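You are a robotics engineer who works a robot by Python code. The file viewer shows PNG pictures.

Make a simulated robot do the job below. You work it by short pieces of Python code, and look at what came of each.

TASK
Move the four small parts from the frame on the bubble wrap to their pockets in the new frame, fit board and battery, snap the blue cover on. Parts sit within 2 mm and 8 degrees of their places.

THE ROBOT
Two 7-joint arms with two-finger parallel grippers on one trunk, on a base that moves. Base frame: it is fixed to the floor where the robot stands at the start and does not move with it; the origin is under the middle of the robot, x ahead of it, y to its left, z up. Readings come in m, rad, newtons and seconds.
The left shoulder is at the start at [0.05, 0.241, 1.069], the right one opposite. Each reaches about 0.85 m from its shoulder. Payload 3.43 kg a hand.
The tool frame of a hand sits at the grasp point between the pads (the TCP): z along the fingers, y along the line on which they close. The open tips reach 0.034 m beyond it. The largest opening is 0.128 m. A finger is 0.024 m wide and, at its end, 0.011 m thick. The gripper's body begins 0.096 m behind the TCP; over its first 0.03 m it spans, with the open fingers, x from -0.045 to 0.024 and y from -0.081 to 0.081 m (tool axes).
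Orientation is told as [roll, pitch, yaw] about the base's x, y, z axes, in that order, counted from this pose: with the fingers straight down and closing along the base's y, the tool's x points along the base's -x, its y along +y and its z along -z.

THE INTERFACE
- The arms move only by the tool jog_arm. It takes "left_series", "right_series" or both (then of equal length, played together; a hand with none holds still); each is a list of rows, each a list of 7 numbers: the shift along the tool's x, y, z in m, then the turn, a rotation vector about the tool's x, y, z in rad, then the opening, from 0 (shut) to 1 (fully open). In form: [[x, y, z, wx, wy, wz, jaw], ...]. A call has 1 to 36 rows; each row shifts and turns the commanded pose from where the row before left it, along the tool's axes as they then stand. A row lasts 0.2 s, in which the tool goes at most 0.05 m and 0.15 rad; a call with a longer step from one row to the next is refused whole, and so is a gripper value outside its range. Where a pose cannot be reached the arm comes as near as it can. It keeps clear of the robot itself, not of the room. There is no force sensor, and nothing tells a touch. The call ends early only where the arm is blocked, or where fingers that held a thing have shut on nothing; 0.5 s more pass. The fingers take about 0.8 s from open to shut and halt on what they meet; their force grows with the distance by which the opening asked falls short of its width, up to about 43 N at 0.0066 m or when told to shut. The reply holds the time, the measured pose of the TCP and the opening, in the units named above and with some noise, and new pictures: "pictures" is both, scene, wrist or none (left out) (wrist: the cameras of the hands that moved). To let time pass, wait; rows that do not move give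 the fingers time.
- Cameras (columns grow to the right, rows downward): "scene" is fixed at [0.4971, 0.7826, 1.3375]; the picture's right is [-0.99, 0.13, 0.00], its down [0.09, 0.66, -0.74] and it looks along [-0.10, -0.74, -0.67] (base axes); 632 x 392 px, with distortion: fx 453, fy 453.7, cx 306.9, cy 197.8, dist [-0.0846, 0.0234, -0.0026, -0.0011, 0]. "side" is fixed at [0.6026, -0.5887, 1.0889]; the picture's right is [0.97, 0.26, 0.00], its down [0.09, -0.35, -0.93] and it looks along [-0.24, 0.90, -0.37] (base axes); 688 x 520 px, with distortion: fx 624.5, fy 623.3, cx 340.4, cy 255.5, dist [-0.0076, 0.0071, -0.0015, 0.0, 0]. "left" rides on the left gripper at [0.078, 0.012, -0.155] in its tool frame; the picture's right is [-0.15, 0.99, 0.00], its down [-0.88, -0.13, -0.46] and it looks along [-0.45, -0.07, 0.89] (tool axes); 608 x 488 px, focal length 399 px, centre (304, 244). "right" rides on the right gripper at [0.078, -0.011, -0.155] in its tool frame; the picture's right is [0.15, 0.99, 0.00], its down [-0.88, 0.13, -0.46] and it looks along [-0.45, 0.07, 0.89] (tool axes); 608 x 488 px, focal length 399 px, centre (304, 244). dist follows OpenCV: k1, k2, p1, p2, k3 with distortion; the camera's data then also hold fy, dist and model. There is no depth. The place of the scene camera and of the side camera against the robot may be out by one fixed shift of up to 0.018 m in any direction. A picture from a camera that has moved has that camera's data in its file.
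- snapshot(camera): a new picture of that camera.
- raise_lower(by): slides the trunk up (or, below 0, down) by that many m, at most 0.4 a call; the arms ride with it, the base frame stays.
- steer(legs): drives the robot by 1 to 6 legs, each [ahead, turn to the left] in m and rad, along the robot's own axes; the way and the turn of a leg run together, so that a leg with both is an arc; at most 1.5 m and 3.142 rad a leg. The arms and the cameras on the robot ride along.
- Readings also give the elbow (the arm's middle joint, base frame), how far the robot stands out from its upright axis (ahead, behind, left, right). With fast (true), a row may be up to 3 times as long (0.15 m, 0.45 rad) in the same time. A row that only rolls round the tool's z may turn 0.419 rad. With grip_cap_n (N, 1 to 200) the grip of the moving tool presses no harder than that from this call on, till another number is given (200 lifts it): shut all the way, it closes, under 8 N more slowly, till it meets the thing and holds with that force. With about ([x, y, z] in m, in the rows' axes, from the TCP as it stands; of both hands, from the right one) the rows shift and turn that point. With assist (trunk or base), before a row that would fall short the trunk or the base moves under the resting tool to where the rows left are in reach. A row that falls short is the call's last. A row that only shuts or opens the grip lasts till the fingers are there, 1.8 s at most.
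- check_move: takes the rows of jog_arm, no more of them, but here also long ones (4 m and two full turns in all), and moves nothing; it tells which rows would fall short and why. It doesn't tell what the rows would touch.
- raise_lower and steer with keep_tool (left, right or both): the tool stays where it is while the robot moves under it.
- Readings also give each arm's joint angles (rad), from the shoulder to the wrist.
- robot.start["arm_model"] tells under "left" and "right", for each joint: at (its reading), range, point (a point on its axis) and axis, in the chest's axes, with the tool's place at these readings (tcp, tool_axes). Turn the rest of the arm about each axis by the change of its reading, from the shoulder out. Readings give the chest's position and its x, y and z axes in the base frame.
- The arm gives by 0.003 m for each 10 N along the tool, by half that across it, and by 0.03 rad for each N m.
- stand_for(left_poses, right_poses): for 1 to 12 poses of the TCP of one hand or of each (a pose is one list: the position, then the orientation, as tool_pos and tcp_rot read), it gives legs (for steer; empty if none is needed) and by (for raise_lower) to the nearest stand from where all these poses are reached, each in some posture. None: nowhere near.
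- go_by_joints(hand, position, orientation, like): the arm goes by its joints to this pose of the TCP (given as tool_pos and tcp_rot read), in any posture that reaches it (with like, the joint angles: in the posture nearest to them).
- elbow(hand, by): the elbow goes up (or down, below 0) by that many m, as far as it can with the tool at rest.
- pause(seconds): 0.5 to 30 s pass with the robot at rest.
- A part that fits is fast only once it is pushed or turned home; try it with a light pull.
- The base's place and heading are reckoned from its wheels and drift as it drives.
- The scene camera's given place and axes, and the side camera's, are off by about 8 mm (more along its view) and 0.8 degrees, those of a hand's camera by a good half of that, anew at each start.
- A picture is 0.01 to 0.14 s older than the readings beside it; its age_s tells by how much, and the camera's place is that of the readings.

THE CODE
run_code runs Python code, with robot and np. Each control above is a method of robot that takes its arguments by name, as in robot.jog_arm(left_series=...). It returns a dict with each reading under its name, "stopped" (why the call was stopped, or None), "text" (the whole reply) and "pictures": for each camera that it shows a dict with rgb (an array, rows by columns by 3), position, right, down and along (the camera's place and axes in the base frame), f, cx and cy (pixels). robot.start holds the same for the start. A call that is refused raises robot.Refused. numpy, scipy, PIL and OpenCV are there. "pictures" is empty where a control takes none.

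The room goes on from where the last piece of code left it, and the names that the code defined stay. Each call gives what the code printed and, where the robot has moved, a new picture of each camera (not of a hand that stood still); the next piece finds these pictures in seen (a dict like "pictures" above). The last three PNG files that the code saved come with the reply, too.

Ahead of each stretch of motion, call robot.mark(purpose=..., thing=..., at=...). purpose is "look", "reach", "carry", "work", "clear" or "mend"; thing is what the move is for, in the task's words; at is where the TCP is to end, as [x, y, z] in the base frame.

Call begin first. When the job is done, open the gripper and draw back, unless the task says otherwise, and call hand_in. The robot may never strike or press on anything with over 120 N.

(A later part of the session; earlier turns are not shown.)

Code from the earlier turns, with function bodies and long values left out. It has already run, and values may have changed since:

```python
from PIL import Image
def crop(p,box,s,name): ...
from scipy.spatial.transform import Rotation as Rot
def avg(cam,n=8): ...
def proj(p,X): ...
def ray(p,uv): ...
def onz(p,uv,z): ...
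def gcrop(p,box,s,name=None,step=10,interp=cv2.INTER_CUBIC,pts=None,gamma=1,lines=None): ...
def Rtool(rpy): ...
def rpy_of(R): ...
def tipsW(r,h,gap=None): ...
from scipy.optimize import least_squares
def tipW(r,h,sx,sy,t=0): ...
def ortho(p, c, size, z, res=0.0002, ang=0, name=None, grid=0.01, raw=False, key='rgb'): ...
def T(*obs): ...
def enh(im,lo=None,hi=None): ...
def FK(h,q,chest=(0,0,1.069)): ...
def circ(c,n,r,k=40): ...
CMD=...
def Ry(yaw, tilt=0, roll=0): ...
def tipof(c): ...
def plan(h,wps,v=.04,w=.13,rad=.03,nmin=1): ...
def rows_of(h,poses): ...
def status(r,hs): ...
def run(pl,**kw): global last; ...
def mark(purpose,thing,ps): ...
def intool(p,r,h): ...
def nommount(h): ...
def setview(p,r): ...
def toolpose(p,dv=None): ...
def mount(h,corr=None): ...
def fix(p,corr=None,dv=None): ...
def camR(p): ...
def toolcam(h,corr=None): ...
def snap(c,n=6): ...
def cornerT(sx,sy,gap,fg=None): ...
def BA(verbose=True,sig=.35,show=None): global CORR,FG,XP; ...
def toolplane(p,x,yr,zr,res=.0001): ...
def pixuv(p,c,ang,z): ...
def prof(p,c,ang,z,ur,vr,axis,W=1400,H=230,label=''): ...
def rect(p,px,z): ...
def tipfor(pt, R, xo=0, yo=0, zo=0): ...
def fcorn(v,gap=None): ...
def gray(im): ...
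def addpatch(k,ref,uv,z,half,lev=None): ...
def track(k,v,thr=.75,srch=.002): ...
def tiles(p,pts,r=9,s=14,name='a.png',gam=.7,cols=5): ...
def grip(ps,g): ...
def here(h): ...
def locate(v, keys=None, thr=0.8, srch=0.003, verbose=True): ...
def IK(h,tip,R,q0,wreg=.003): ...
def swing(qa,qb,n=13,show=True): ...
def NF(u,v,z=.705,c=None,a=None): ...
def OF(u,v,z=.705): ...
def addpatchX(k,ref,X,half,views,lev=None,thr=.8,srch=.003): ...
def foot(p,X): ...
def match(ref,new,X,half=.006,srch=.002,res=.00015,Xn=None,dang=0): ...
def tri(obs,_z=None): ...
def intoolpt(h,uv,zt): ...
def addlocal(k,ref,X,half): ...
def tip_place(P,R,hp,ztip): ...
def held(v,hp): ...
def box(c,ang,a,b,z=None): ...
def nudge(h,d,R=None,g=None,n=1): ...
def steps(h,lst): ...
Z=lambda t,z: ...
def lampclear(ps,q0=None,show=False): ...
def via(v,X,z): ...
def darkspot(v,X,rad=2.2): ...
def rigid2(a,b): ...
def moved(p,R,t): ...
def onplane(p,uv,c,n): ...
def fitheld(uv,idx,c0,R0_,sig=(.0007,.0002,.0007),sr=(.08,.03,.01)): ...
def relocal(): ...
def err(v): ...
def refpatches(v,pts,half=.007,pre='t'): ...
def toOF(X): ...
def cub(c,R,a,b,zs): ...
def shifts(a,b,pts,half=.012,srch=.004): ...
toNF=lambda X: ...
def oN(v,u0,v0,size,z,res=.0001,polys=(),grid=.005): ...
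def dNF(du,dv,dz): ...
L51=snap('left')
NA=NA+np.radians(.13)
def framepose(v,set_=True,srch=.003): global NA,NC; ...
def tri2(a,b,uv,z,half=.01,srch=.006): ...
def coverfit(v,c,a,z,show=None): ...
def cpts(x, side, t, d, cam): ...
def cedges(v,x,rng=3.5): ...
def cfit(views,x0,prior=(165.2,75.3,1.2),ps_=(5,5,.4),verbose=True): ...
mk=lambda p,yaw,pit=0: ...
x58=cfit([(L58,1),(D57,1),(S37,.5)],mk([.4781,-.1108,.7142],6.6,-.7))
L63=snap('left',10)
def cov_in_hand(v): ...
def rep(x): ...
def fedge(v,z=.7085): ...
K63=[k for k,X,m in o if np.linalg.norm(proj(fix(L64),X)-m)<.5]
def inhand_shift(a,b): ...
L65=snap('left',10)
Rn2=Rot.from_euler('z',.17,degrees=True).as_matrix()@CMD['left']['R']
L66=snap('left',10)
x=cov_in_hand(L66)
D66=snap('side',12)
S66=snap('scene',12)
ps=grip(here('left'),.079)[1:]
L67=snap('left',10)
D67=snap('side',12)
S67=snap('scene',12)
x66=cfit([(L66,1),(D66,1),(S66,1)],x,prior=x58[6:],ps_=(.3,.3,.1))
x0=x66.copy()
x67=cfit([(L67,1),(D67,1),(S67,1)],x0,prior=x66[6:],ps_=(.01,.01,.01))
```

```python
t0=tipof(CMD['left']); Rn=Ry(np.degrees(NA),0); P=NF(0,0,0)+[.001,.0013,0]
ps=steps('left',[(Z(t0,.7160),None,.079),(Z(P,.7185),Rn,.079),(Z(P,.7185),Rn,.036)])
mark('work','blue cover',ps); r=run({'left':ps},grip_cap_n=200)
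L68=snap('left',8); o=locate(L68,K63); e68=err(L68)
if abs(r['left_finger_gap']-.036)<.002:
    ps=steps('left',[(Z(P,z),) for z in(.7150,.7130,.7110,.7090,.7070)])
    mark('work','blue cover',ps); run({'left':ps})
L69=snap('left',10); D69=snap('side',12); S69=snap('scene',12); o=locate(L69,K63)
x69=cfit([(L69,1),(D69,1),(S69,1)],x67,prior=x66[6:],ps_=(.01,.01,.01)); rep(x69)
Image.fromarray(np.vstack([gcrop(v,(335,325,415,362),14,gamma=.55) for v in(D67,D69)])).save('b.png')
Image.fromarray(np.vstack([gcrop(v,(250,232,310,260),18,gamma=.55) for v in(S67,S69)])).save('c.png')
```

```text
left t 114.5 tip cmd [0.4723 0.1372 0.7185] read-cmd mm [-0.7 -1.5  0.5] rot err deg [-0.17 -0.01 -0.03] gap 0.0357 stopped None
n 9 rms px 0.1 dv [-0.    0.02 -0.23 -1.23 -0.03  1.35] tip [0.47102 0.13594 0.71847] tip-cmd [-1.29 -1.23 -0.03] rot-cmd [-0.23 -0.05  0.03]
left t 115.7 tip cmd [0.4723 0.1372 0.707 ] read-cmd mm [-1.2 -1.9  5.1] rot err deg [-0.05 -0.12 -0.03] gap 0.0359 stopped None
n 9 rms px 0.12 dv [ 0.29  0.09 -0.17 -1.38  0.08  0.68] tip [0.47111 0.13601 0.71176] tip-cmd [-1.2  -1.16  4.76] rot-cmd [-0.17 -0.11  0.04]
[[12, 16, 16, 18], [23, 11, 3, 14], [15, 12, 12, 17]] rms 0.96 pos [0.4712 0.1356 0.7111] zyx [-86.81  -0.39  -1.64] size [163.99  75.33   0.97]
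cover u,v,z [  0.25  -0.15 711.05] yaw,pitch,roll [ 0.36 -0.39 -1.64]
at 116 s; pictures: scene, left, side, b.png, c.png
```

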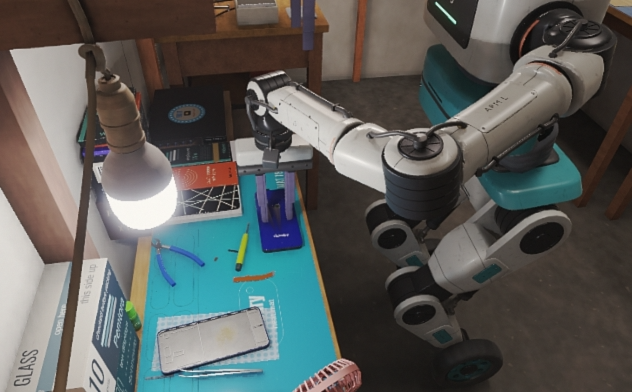

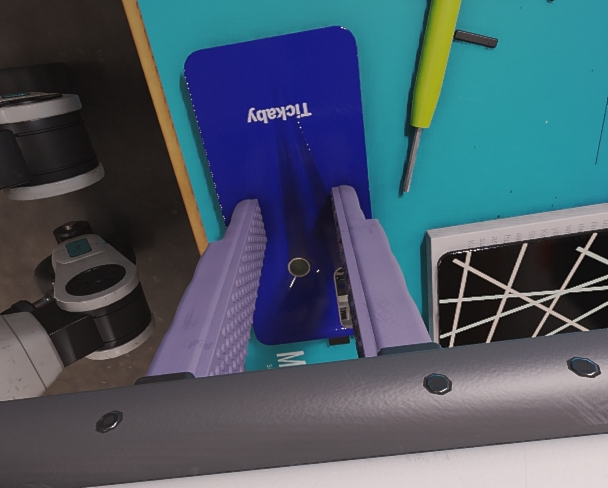

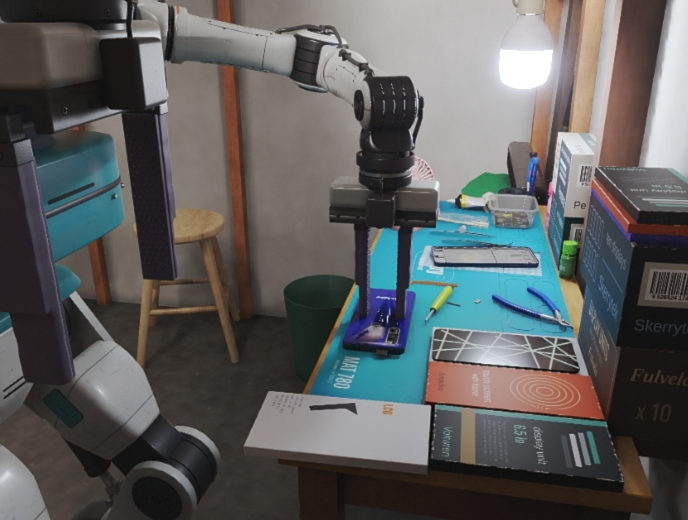

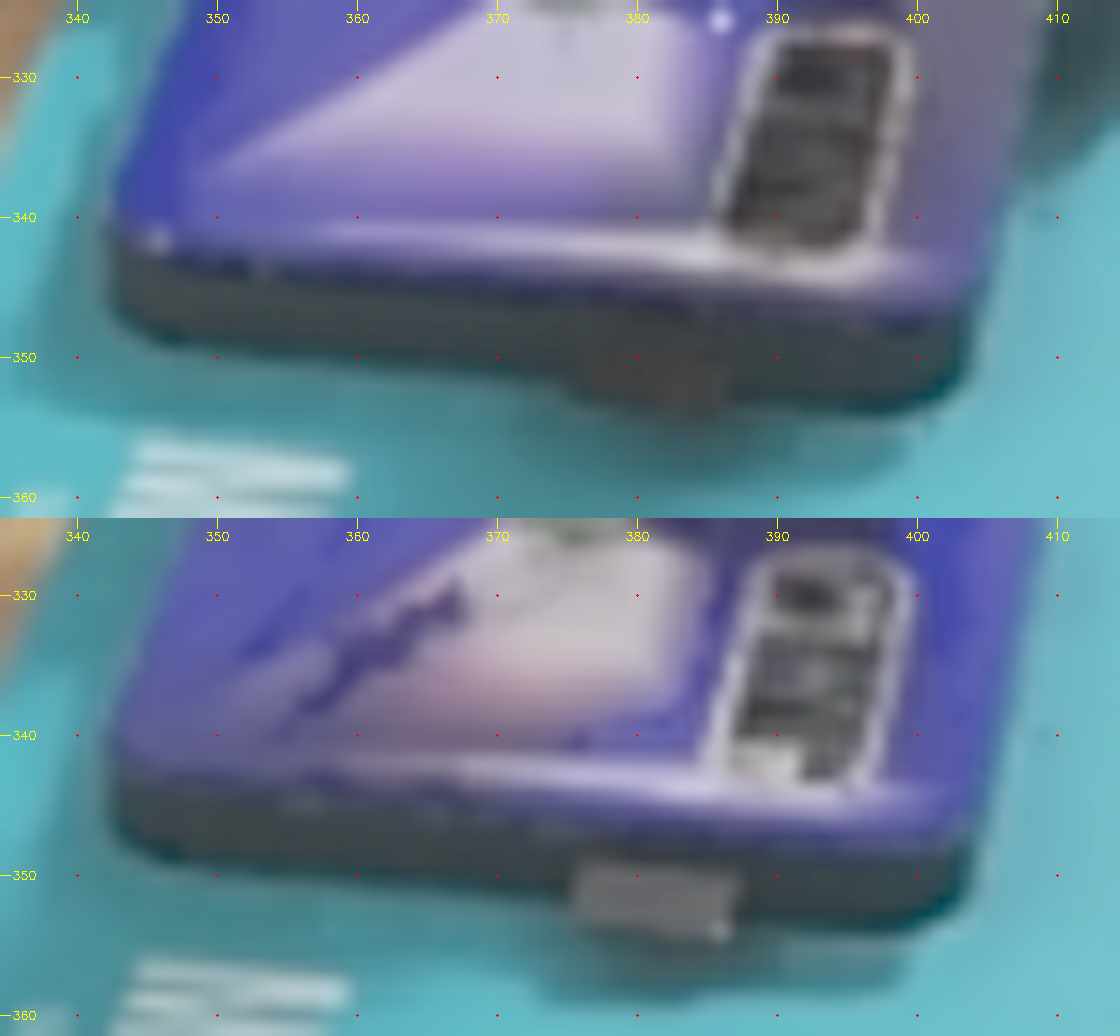

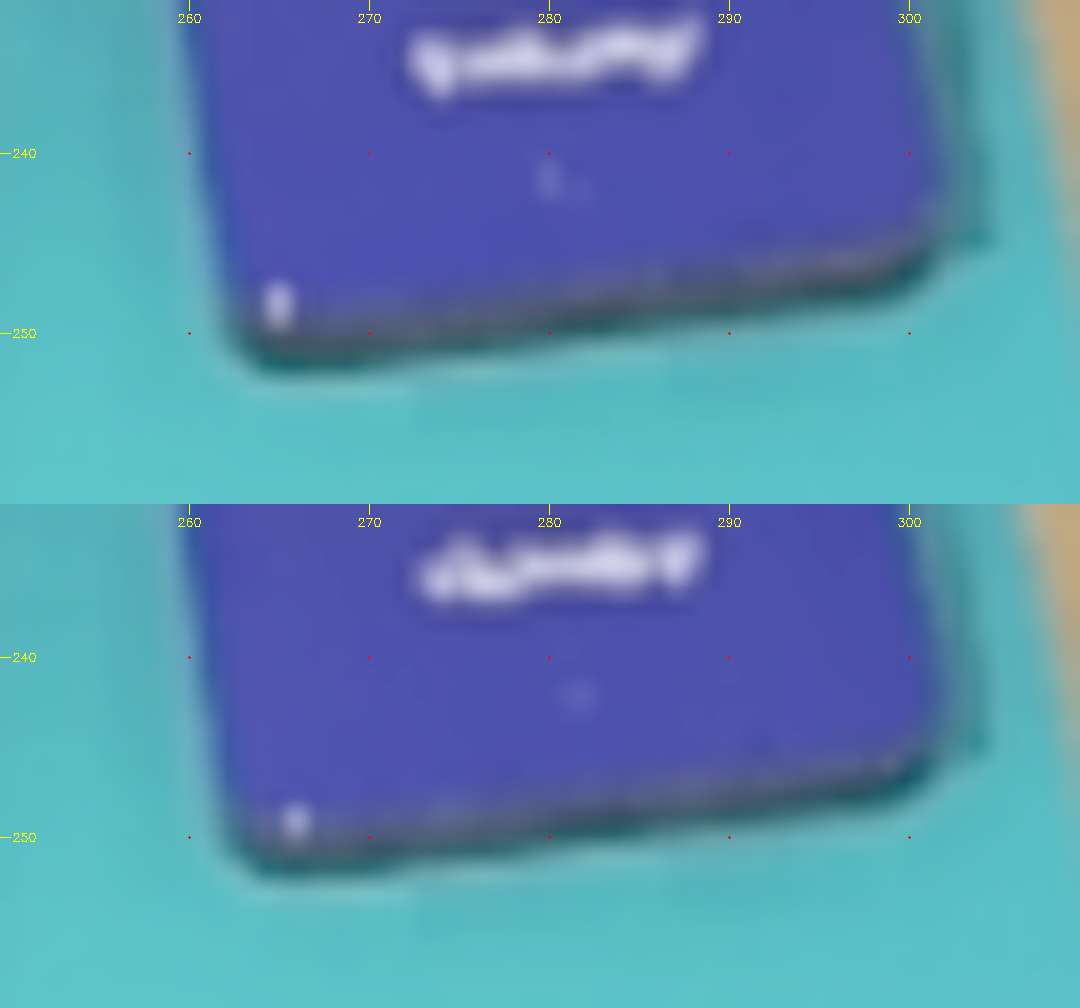

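```python
ps=steps('left',[(Z(P,z),) for z in(.7050,.7028,.7008)])
mark('work','blue cover',ps); run({'left':ps})
L70=snap('left',10); D70=snap('side',12); S70=snap('scene',12); o=locate(L70,K63)
def covh(Lv,Dv,Sv):
    out=[]
    for nm,uv,half in(('logo',(279,108),.014),('hole',(298,266),.008)):
        X=onz(fix(L67),np.array(uv,float),.7122); obs=[]
        for a,b in((L67,Lv),(D67,Dv),(S67,Sv)):
            m,s=match(a,b,X,half,.006)
            if s>.75: obs.append((fix(b),m))
        if len(obs)<2: print(nm,'few'); continue
        s=least_squares(lambda Y:np.concatenate([proj(q,Y)-m for q,m in obs]),X,x_scale=1e-3)
        print(nm,len(obs),np.round(toNF(s.x)-toNF(X),2),end=' | ')
    print()
covh(L66,D66,S66);covh(L69,D69,S69);covh(L70,D70,S70)
Image.fromarray(np.vstack([gcrop(v,(335,325,415,362),14,gamma=.55) for v in(D69,D70)])).save('b.png')
```

```text
left t 116.5 tip cmd [0.4723 0.1372 0.7008] read-cmd mm [-1.1 -2.  11. ] rot err deg [-0.05 -0.12 -0.03] gap 0.0359 stopped None
n 9 rms px 0.11 dv [ 0.3   0.11 -0.11 -1.19  0.02  0.59] tip [0.47126 0.13592 0.71156] tip-cmd [-1.05 -1.25 10.76] rot-cmd [-0.15 -0.13  0.03]
logo 3 [-0.32  0.43  1.18] | hole 3 [-0.22  0.36  1.09] | 
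logo 3 [ 0.18 -0.18 -1.39] | hole 2 [ 1.32 -0.24 -2.99] | 
logo 3 [ 0.26 -0.03 -1.42] | hole few
at 117 s; pictures: scene, side, b.png
```

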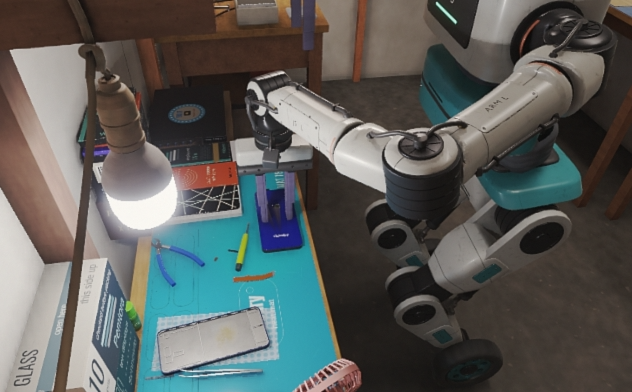

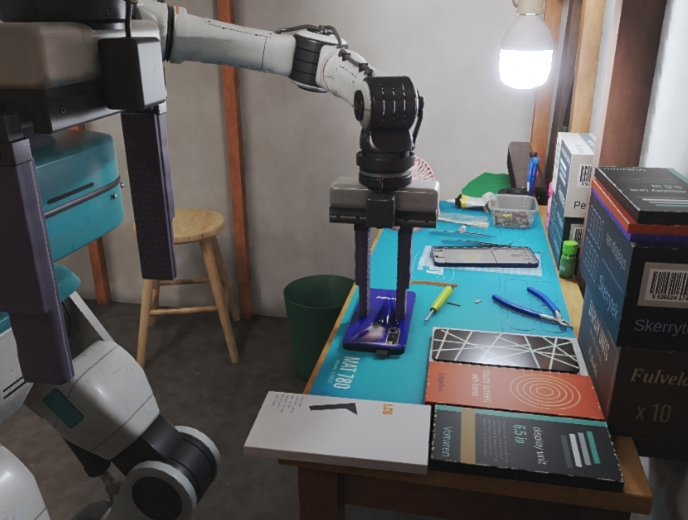

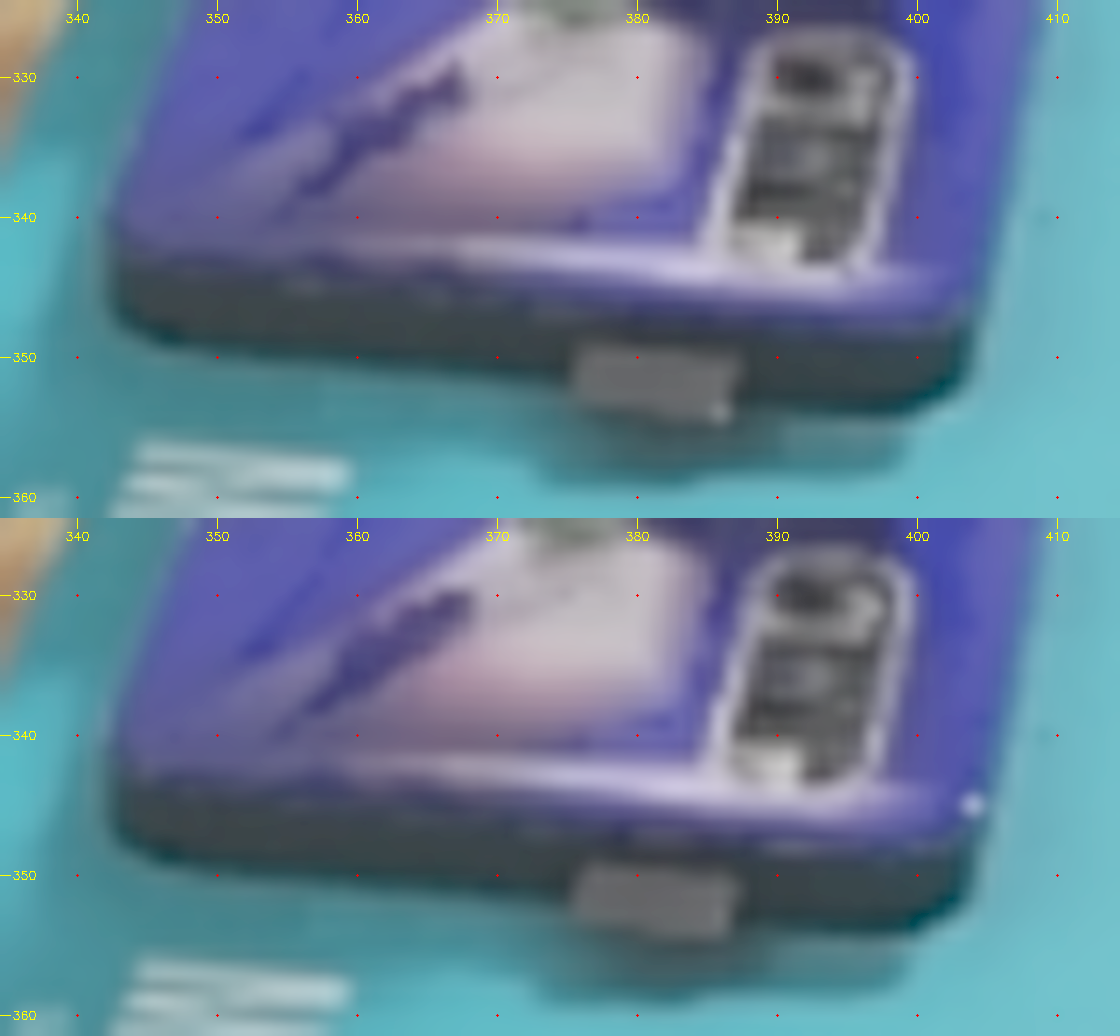

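```python
ps=steps('left',[(Z(P,.7060),),(Z(P,.7115),),(Z(P,.7150),),(Z(P,.7150),None,.080)])
mark('work','blue cover',ps); r=run({'left':ps})
L71=snap('left',10); D71=snap('side',12); S71=snap('scene',12); o=locate(L71,K63); e71=err(L71)
covh(L71,D71,S71)
x71=cfit([(L71,1),(D71,1),(S71,1)],np.r_[x69[:3],x67[3:]],prior=x66[6:],ps_=(.01,.01,.01)); rep(x71)
Image.fromarray(np.hstack([oN(L71,-76,0,(.024,.084),.7103,.00008),oN(L51,-76,0,(.024,.084),.709,.00008),oN(L71,76,0,(.024,.084),.7103,.00008),oN(L51,76,0,(.024,.084),.709,.00008)])).save('a.png')
Image.fromarray(np.vstack([gcrop(v,(335,325,415,362),14,gamma=.55) for v in(D70,D71)])).save('b.png')
gcrop(L71,(140,10,460,370),3,'c.png',step=20)
```

```text
left t 117.8 tip cmd [0.4723 0.1372 0.715 ] read-cmd mm [-0.7 -0.7  0.3] rot err deg [-0.06 -0.   -0.03] gap 0.0803 stopped None
n 7 rms px 0.09 dv [-0.   -0.08 -0.14 -1.16 -0.25  1.45] tip [0.47127 0.13598 0.71459] tip-cmd [-1.04 -1.19 -0.41] rot-cmd [-0.08  0.01  0.04]
logo 3 [ 0.3   0.11 -1.26] | hole 2 [ 0.2   0.16 -0.89] | 
[[22, 23, 18, 18], [19, 23, 6, 18], [16, 23, 13, 12]] rms 0.87 pos [0.4711 0.1355 0.7116] zyx [-86.86  -0.28  -0.21] size [163.99  75.33   0.97]
cover u,v,z [  0.39  -0.23 711.56] yaw,pitch,roll [ 0.31 -0.28 -0.21]
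at 118 s; pictures: scene, left, side, a.png, b.png, c.png
```

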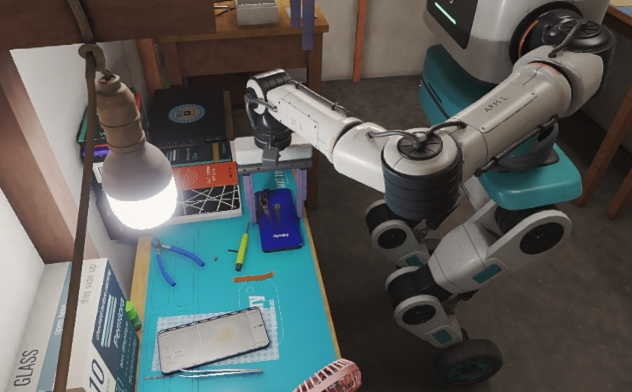

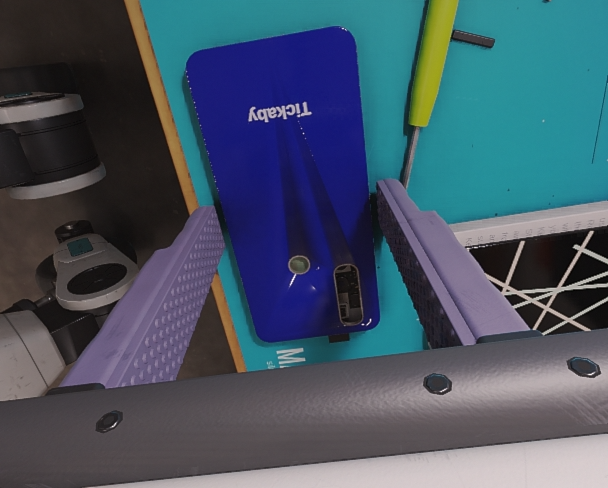

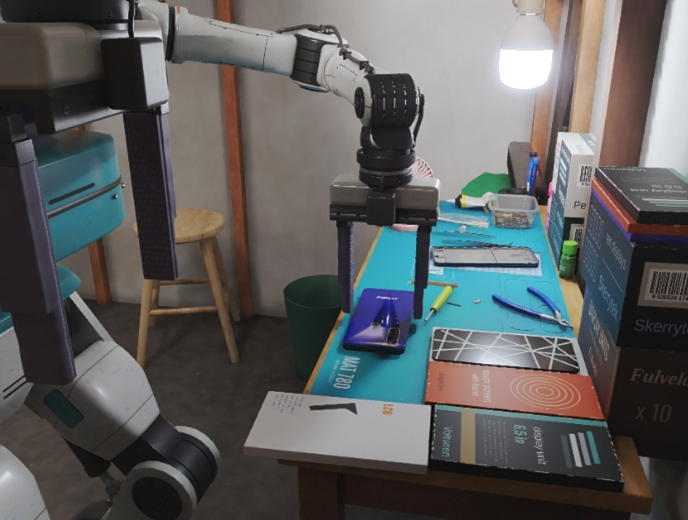

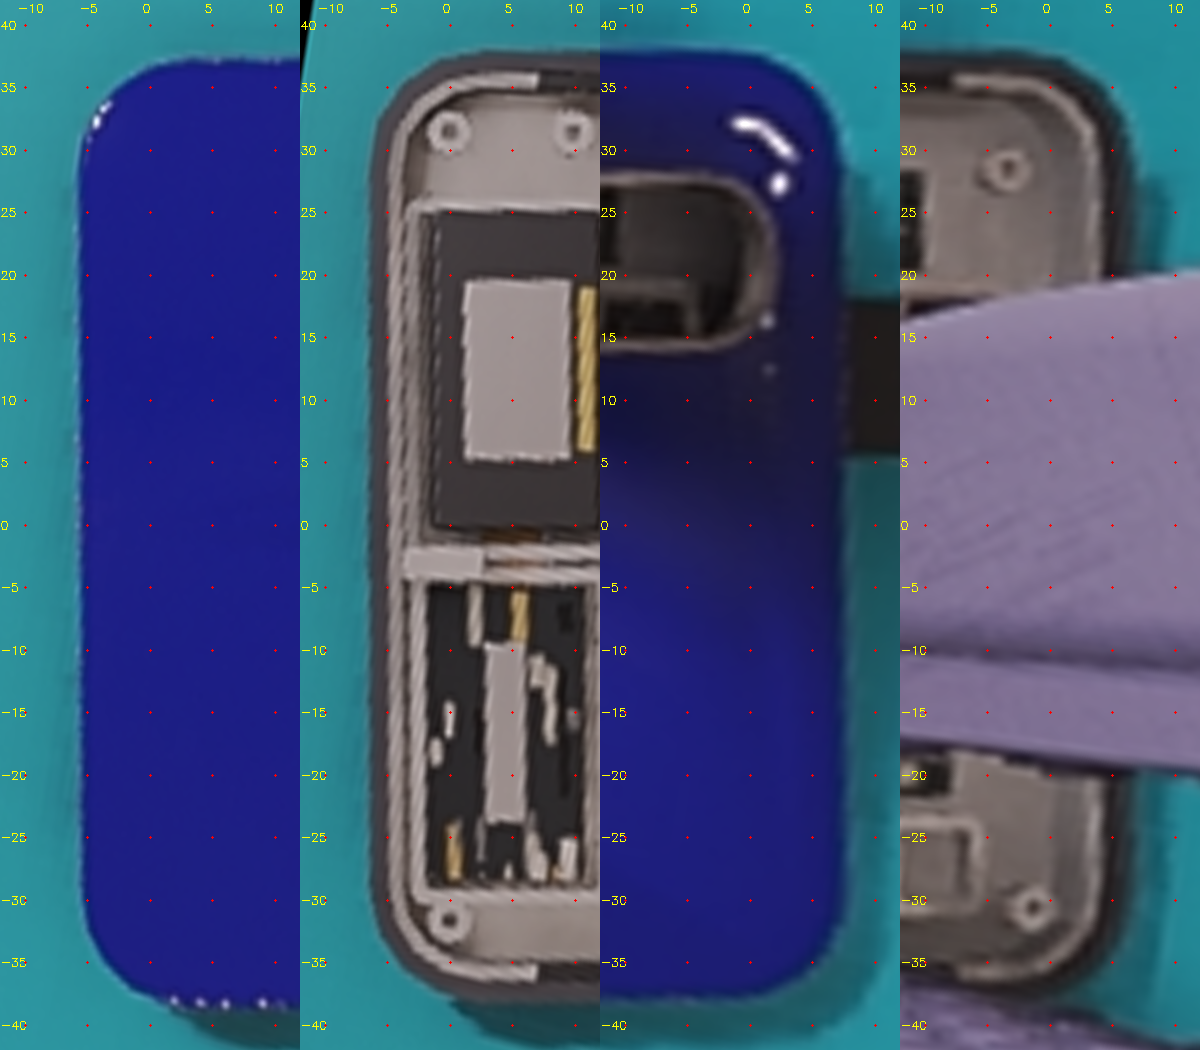

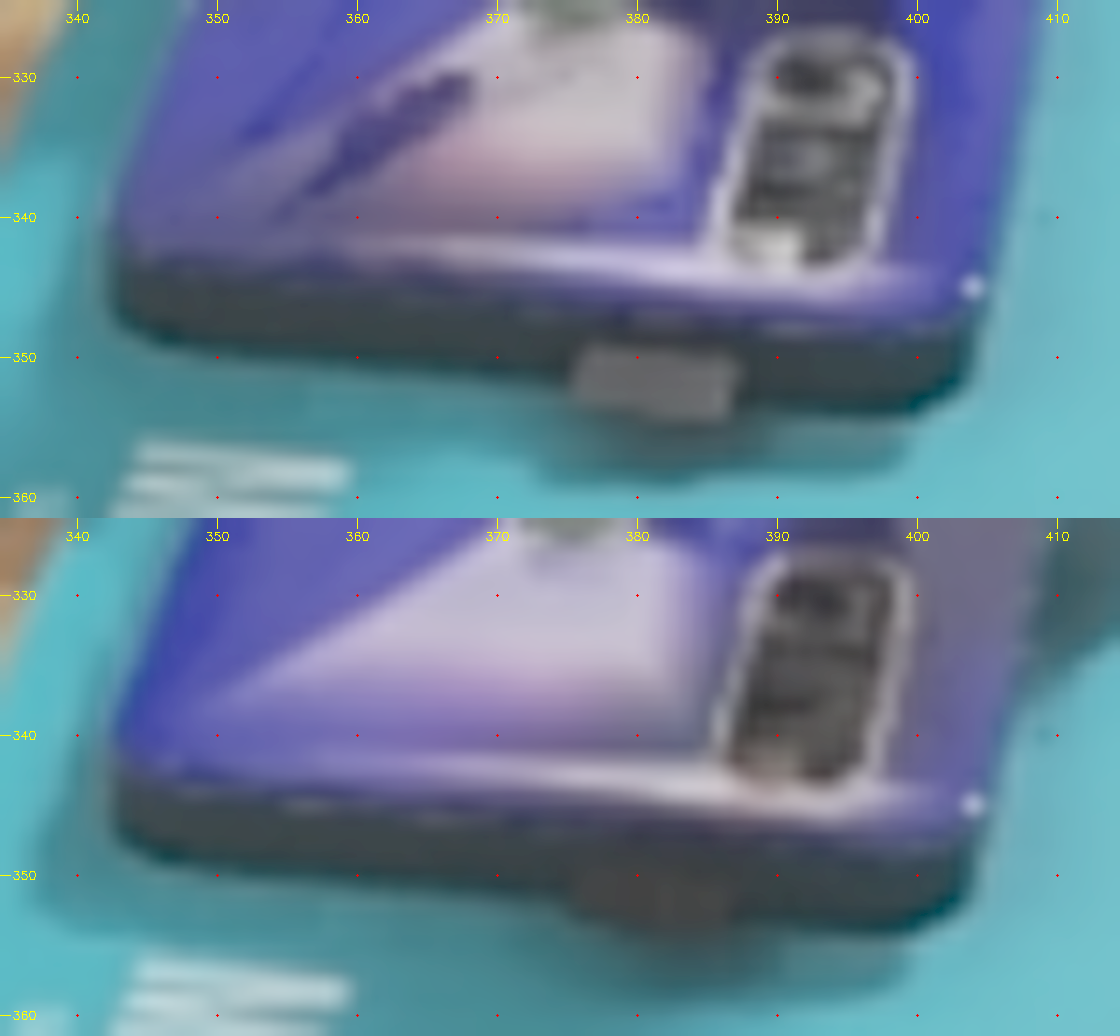

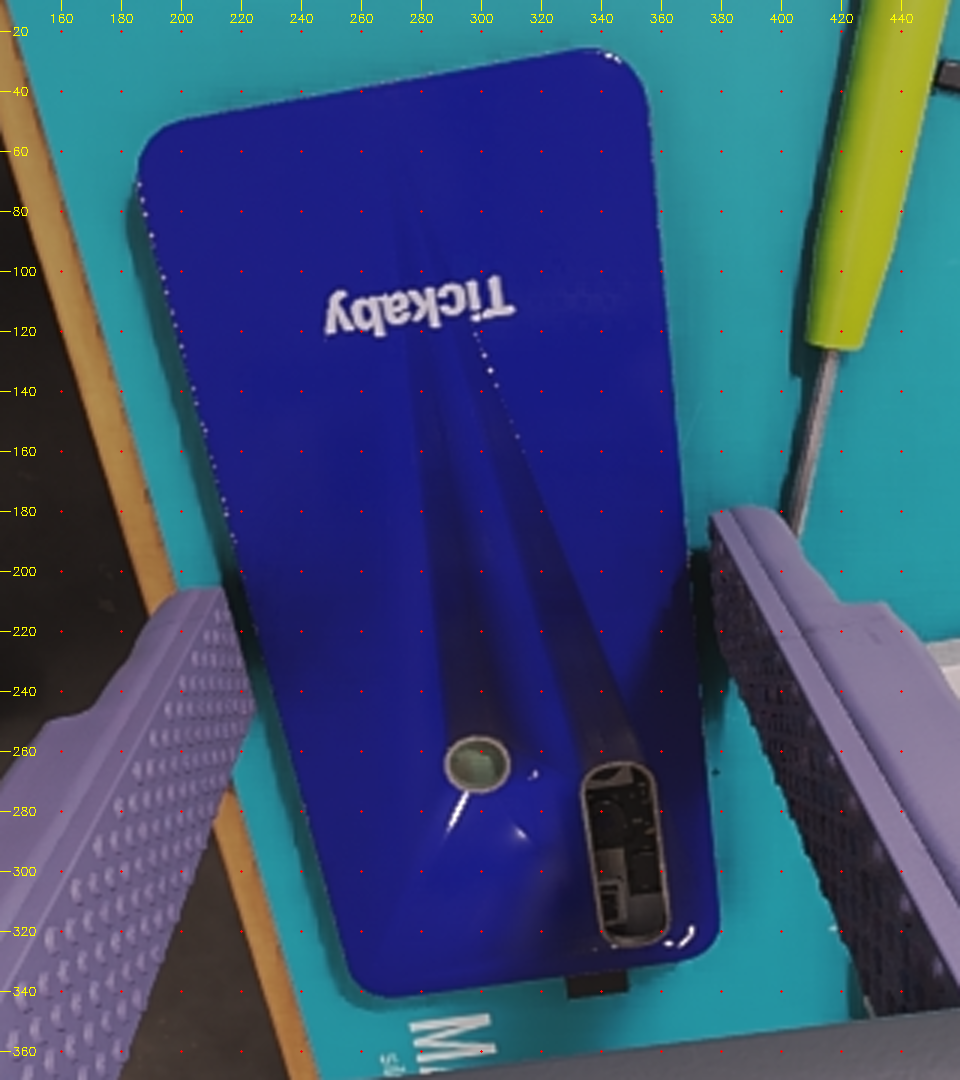

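```python
ps=steps('left',[(Z(P,.7122),),(Z(P,.7106),)])
mark('work','blue cover',ps); r=run({'left':ps})
L72=snap('left',8); o=locate(L72,K63); fc=toNF(fcorn(L72)); print(np.round(fc,2))
if 709.95<fc[:,2].min() and fc[:,2].max()<711.0 and abs(fc[:,1].mean()+.2)<.8:
    ps=grip(here('left'),0)[1:]
    mark('work','blue cover',ps); r=run({'left':ps},grip_cap_n=6)
    L73=snap('left',10); D73=snap('side',12); S73=snap('scene',12); o=locate(L73,K63); covh(L73,D73,S73)
    gcrop(L73,(140,10,460,370),3,'c.png',step=20)
```

```text
left t 118.5 tip cmd [0.4723 0.1372 0.7106] read-cmd mm [ 0.  -1.3  0.7] rot err deg [0.05 0.06 0.02] gap 0.0803 stopped None
n 7 rms px 0.1 dv [-0.67  0.62 -0.5  -1.16 -0.15  0.69] tip [0.47113 0.13614 0.71001] tip-cmd [-1.18 -1.03 -0.59] rot-cmd [-0.05  0.05  0.04]
[[ 11.51 -40.97 710.09]
 [ 11.45  40.65 710.01]
 [-12.01 -40.99 710.07]
 [-12.07  40.64 709.99]]
left t 119.9 tip cmd [0.4723 0.1372 0.7106] read-cmd mm [ 0.2 -1.4  1. ] rot err deg [-0.06  0.05  0.02] gap 0.0723 stopped None
n 8 rms px 0.09 dv [-0.65  0.66 -0.45 -0.74  0.09  0.75] tip [0.47126 0.13609 0.71032] tip-cmd [-1.06 -1.08 -0.28] rot-cmd [-0.09  0.06  0.05]
logo 3 [ 0.27  0.57 -1.25] | hole 2 [ 1.39  0.39 -2.86] |
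at 120 s; pictures: scene, left, side, c.png
```

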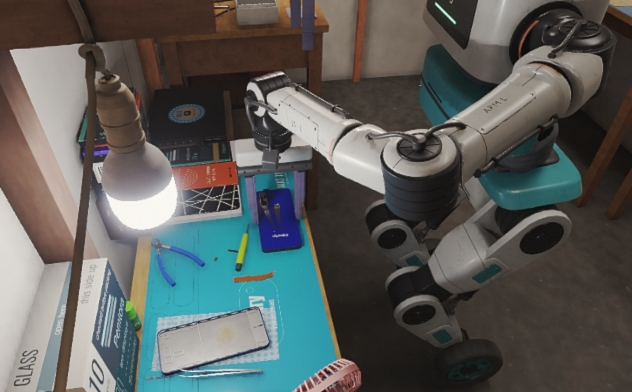

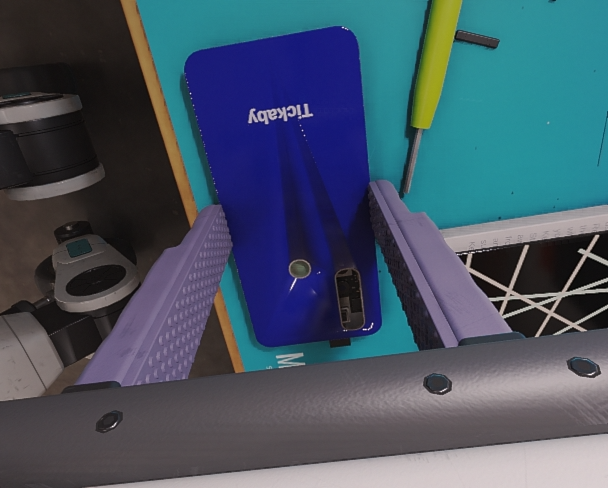

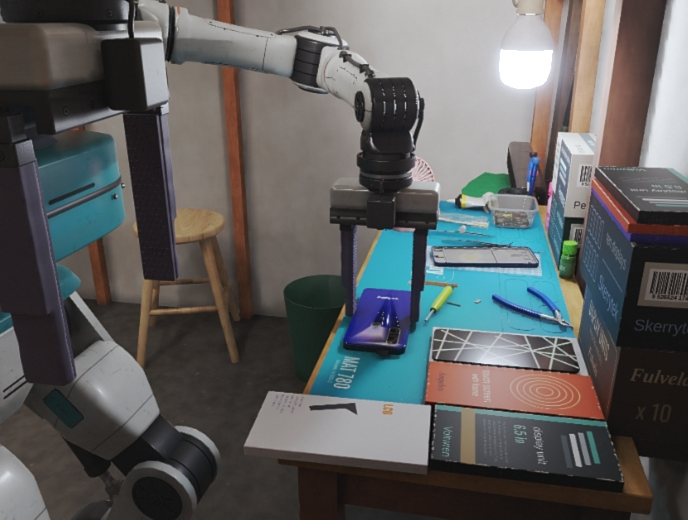

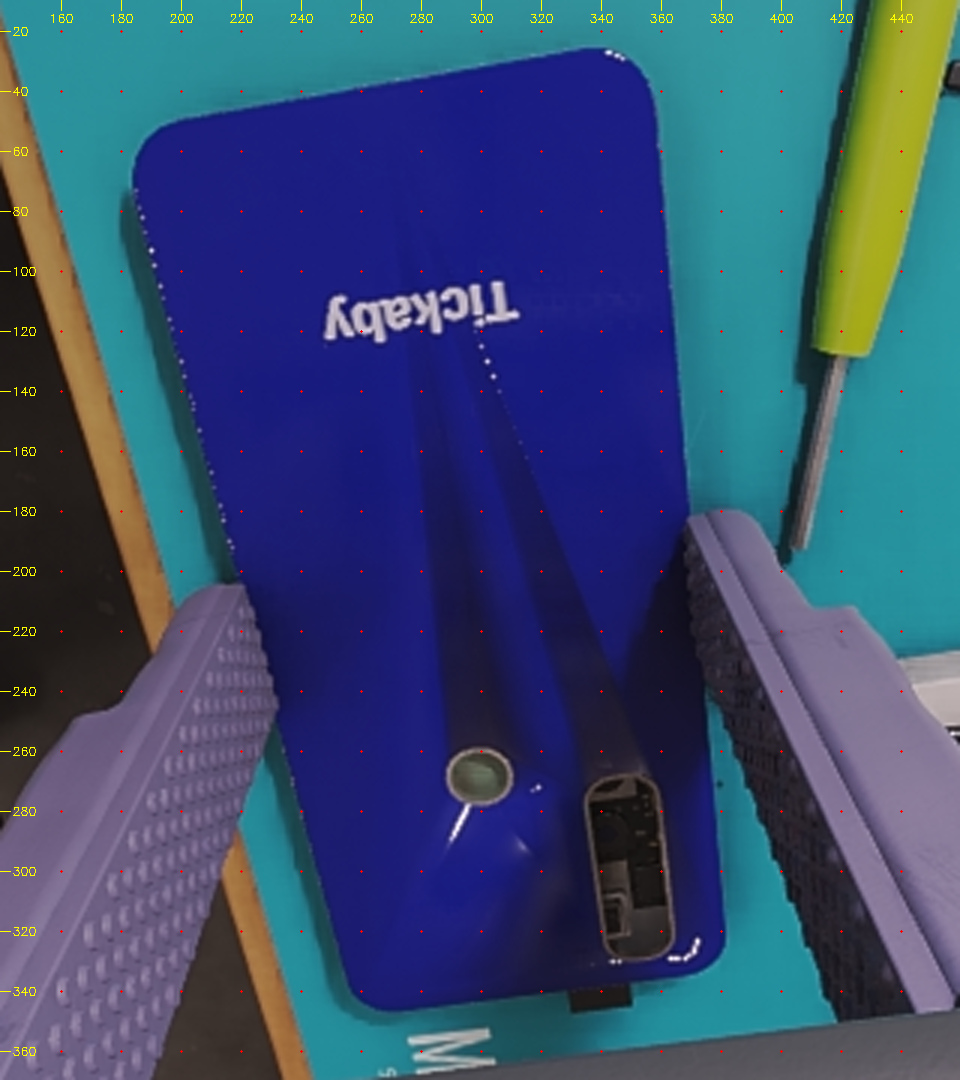

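```python
ps=steps('left',[(Z(P,.7117),),(Z(P,.7130),),(Z(P,.7141),)])
mark('work','blue cover',ps); r=run({'left':ps})
L74=snap('left',10); D74=snap('side',12); S74=snap('scene',12); o=locate(L74,K63); covh(L74,D74,S74)
Image.fromarray(np.hstack([gcrop(v,(310,255,390,360),8,gamma=.55) for v in(L73,L74)])).save('a.png')
Image.fromarray(np.vstack([gcrop(v,(335,325,415,362),14,gamma=.55) for v in(D73,D74)])).save('b.png')
Image.fromarray(np.vstack([gcrop(v,(250,232,310,260),18,gamma=.55) for v in(S73,S74)])).save('c.png')
```

```text
left t 120.8 tip cmd [0.4723 0.1372 0.7141] read-cmd mm [-1.5 -1.  -1.4] rot err deg [-0.06  0.05  0.02] gap 0.0723 stopped None
n 8 rms px 0.08 dv [ 0.38 -0.21 -0.47 -0.85 -0.04  0.72] tip [0.47091 0.13608 0.71256] tip-cmd [-1.4  -1.09 -1.54] rot-cmd [-0.1   0.07  0.04]
logo 3 [0.24 0.25 1.08] | hole 2 [0.28 0.14 1.21] |
at 121 s; pictures: scene, side, a.png, b.png, c.png
```

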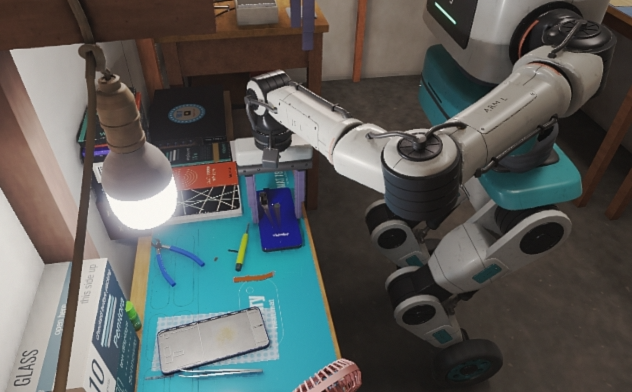

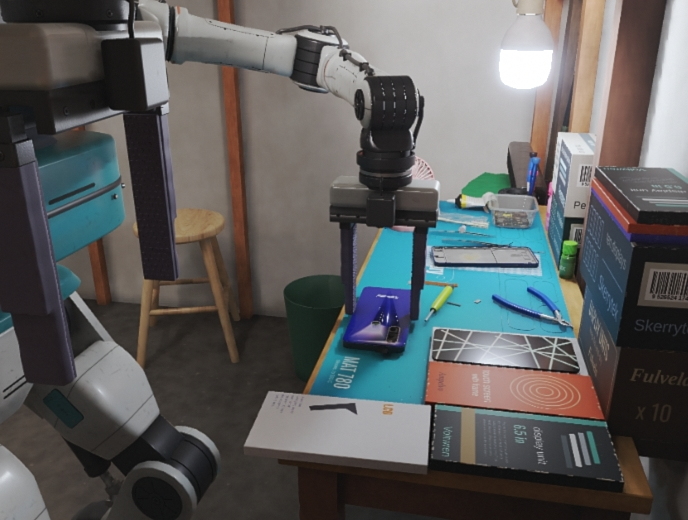

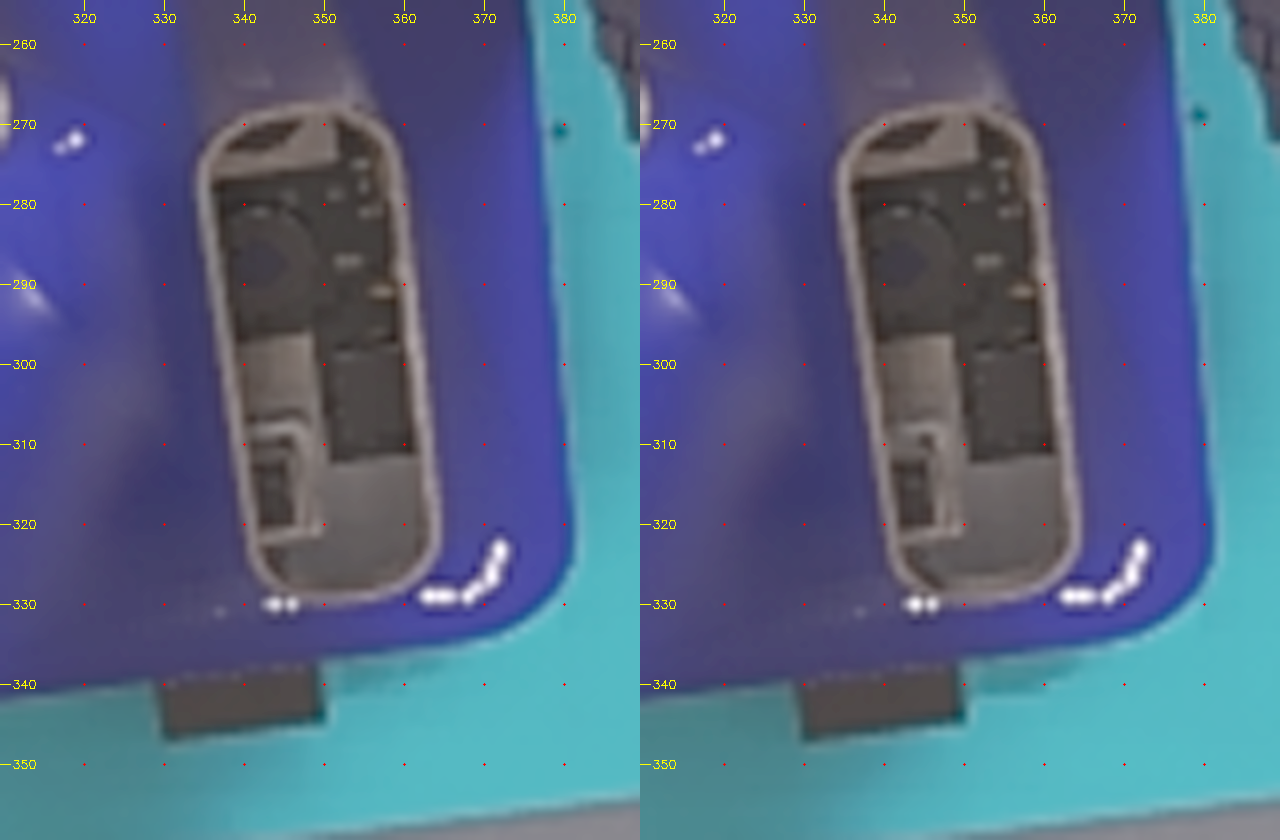

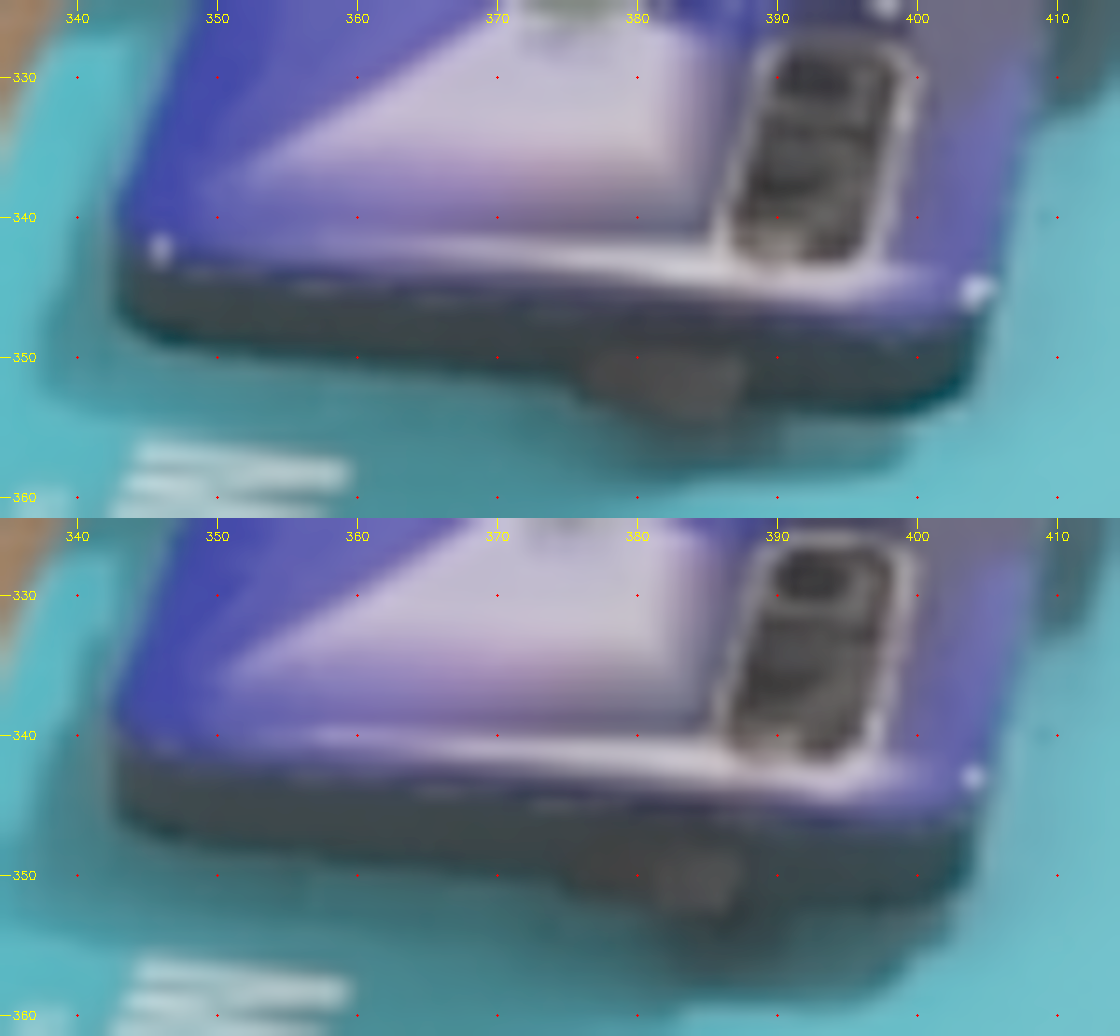

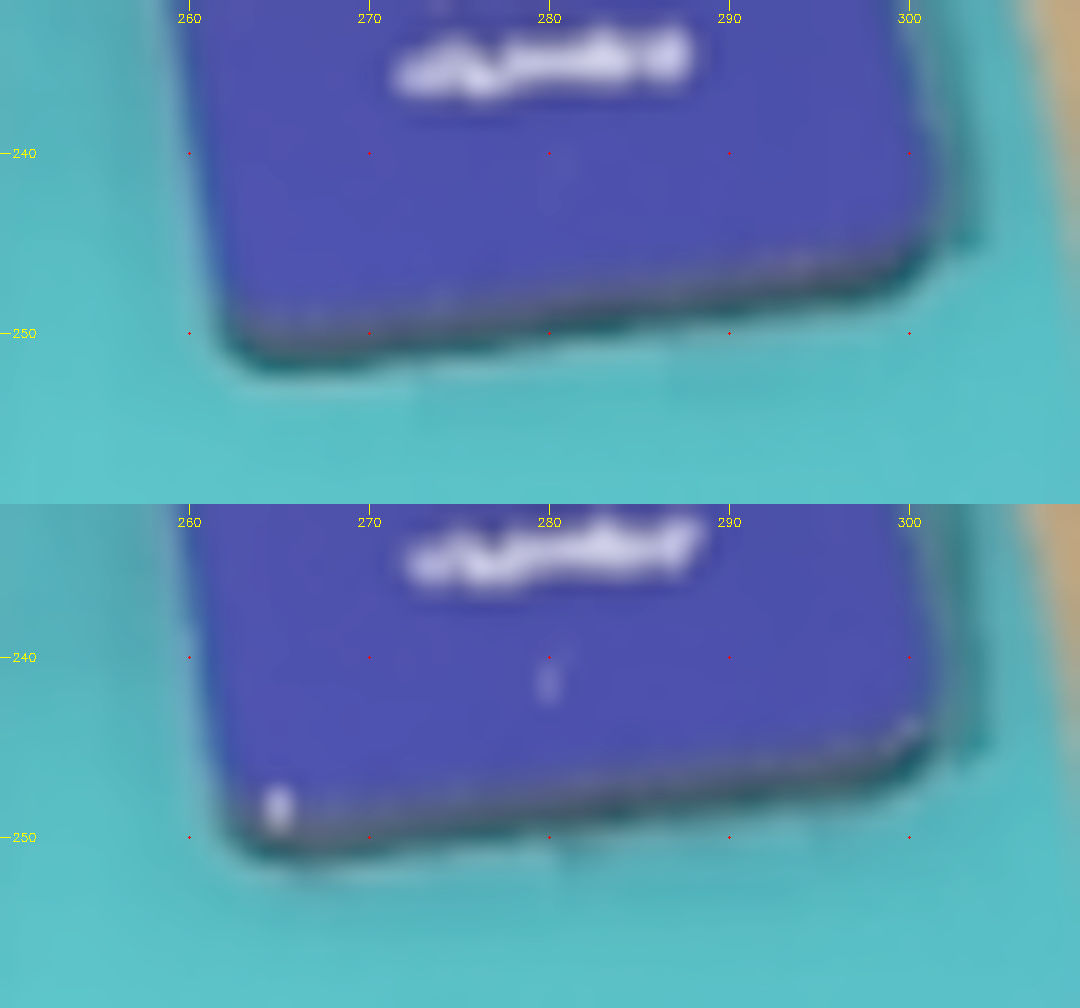

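```python
ps=steps('left',[(Z(P,.7128),),(Z(P,.7116),),(Z(P,.7108),)])
mark('work','blue cover',ps); r=run({'left':ps})
L75=snap('left',8); o=locate(L75,K63); z=fcorn(L75)[:,2].mean()
if z<.7107:
    ps=grip(here('left'),.079)[1:]
    mark('clear','blue cover',ps); run({'left':ps})
    L76=snap('left',10); D76=snap('side',12); S76=snap('scene',12); o=locate(L76,K63); covh(L76,D76,S76)
    Image.fromarray(np.hstack([gcrop(v,(280,250,390,360),6,gamma=.55) for v in(L73,L76)])).save('a.png')
    Image.fromarray(np.vstack([gcrop(v,(335,325,415,362),14,gamma=.55) for v in(D73,D76)])).save('b.png')
```

```text
left t 121.6 tip cmd [0.4723 0.1372 0.7108] read-cmd mm [-0.4 -0.3  0.1] rot err deg [-0.13  0.22  0.02] gap 0.0723 stopped None
n 8 rms px 0.09 dv [-0.77  0.08 -0.83 -0.12 -0.1   0.39] tip [0.47103 0.13631 0.7103 ] tip-cmd [-1.28 -0.86 -0.5 ] rot-cmd [-0.13  0.1   0.05]
left t 122.2 tip cmd [0.4723 0.1372 0.7108] read-cmd mm [-1.  -0.  -1.2] rot err deg [-0.07  0.23  0.02] gap 0.0792 stopped None
n 7 rms px 0.12 dv [-0.1  -0.15 -0.44 -0.8  -0.03  0.08] tip [0.47097 0.13637 0.70912] tip-cmd [-1.35 -0.8  -1.68] rot-cmd [-0.12  0.15  0.06]
logo 3 [-0.15  1.25 -1.25] | hole 2 [-0.24  0.7  -0.76] |
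at 122 s; pictures: scene, left, side, a.png, b.png
```

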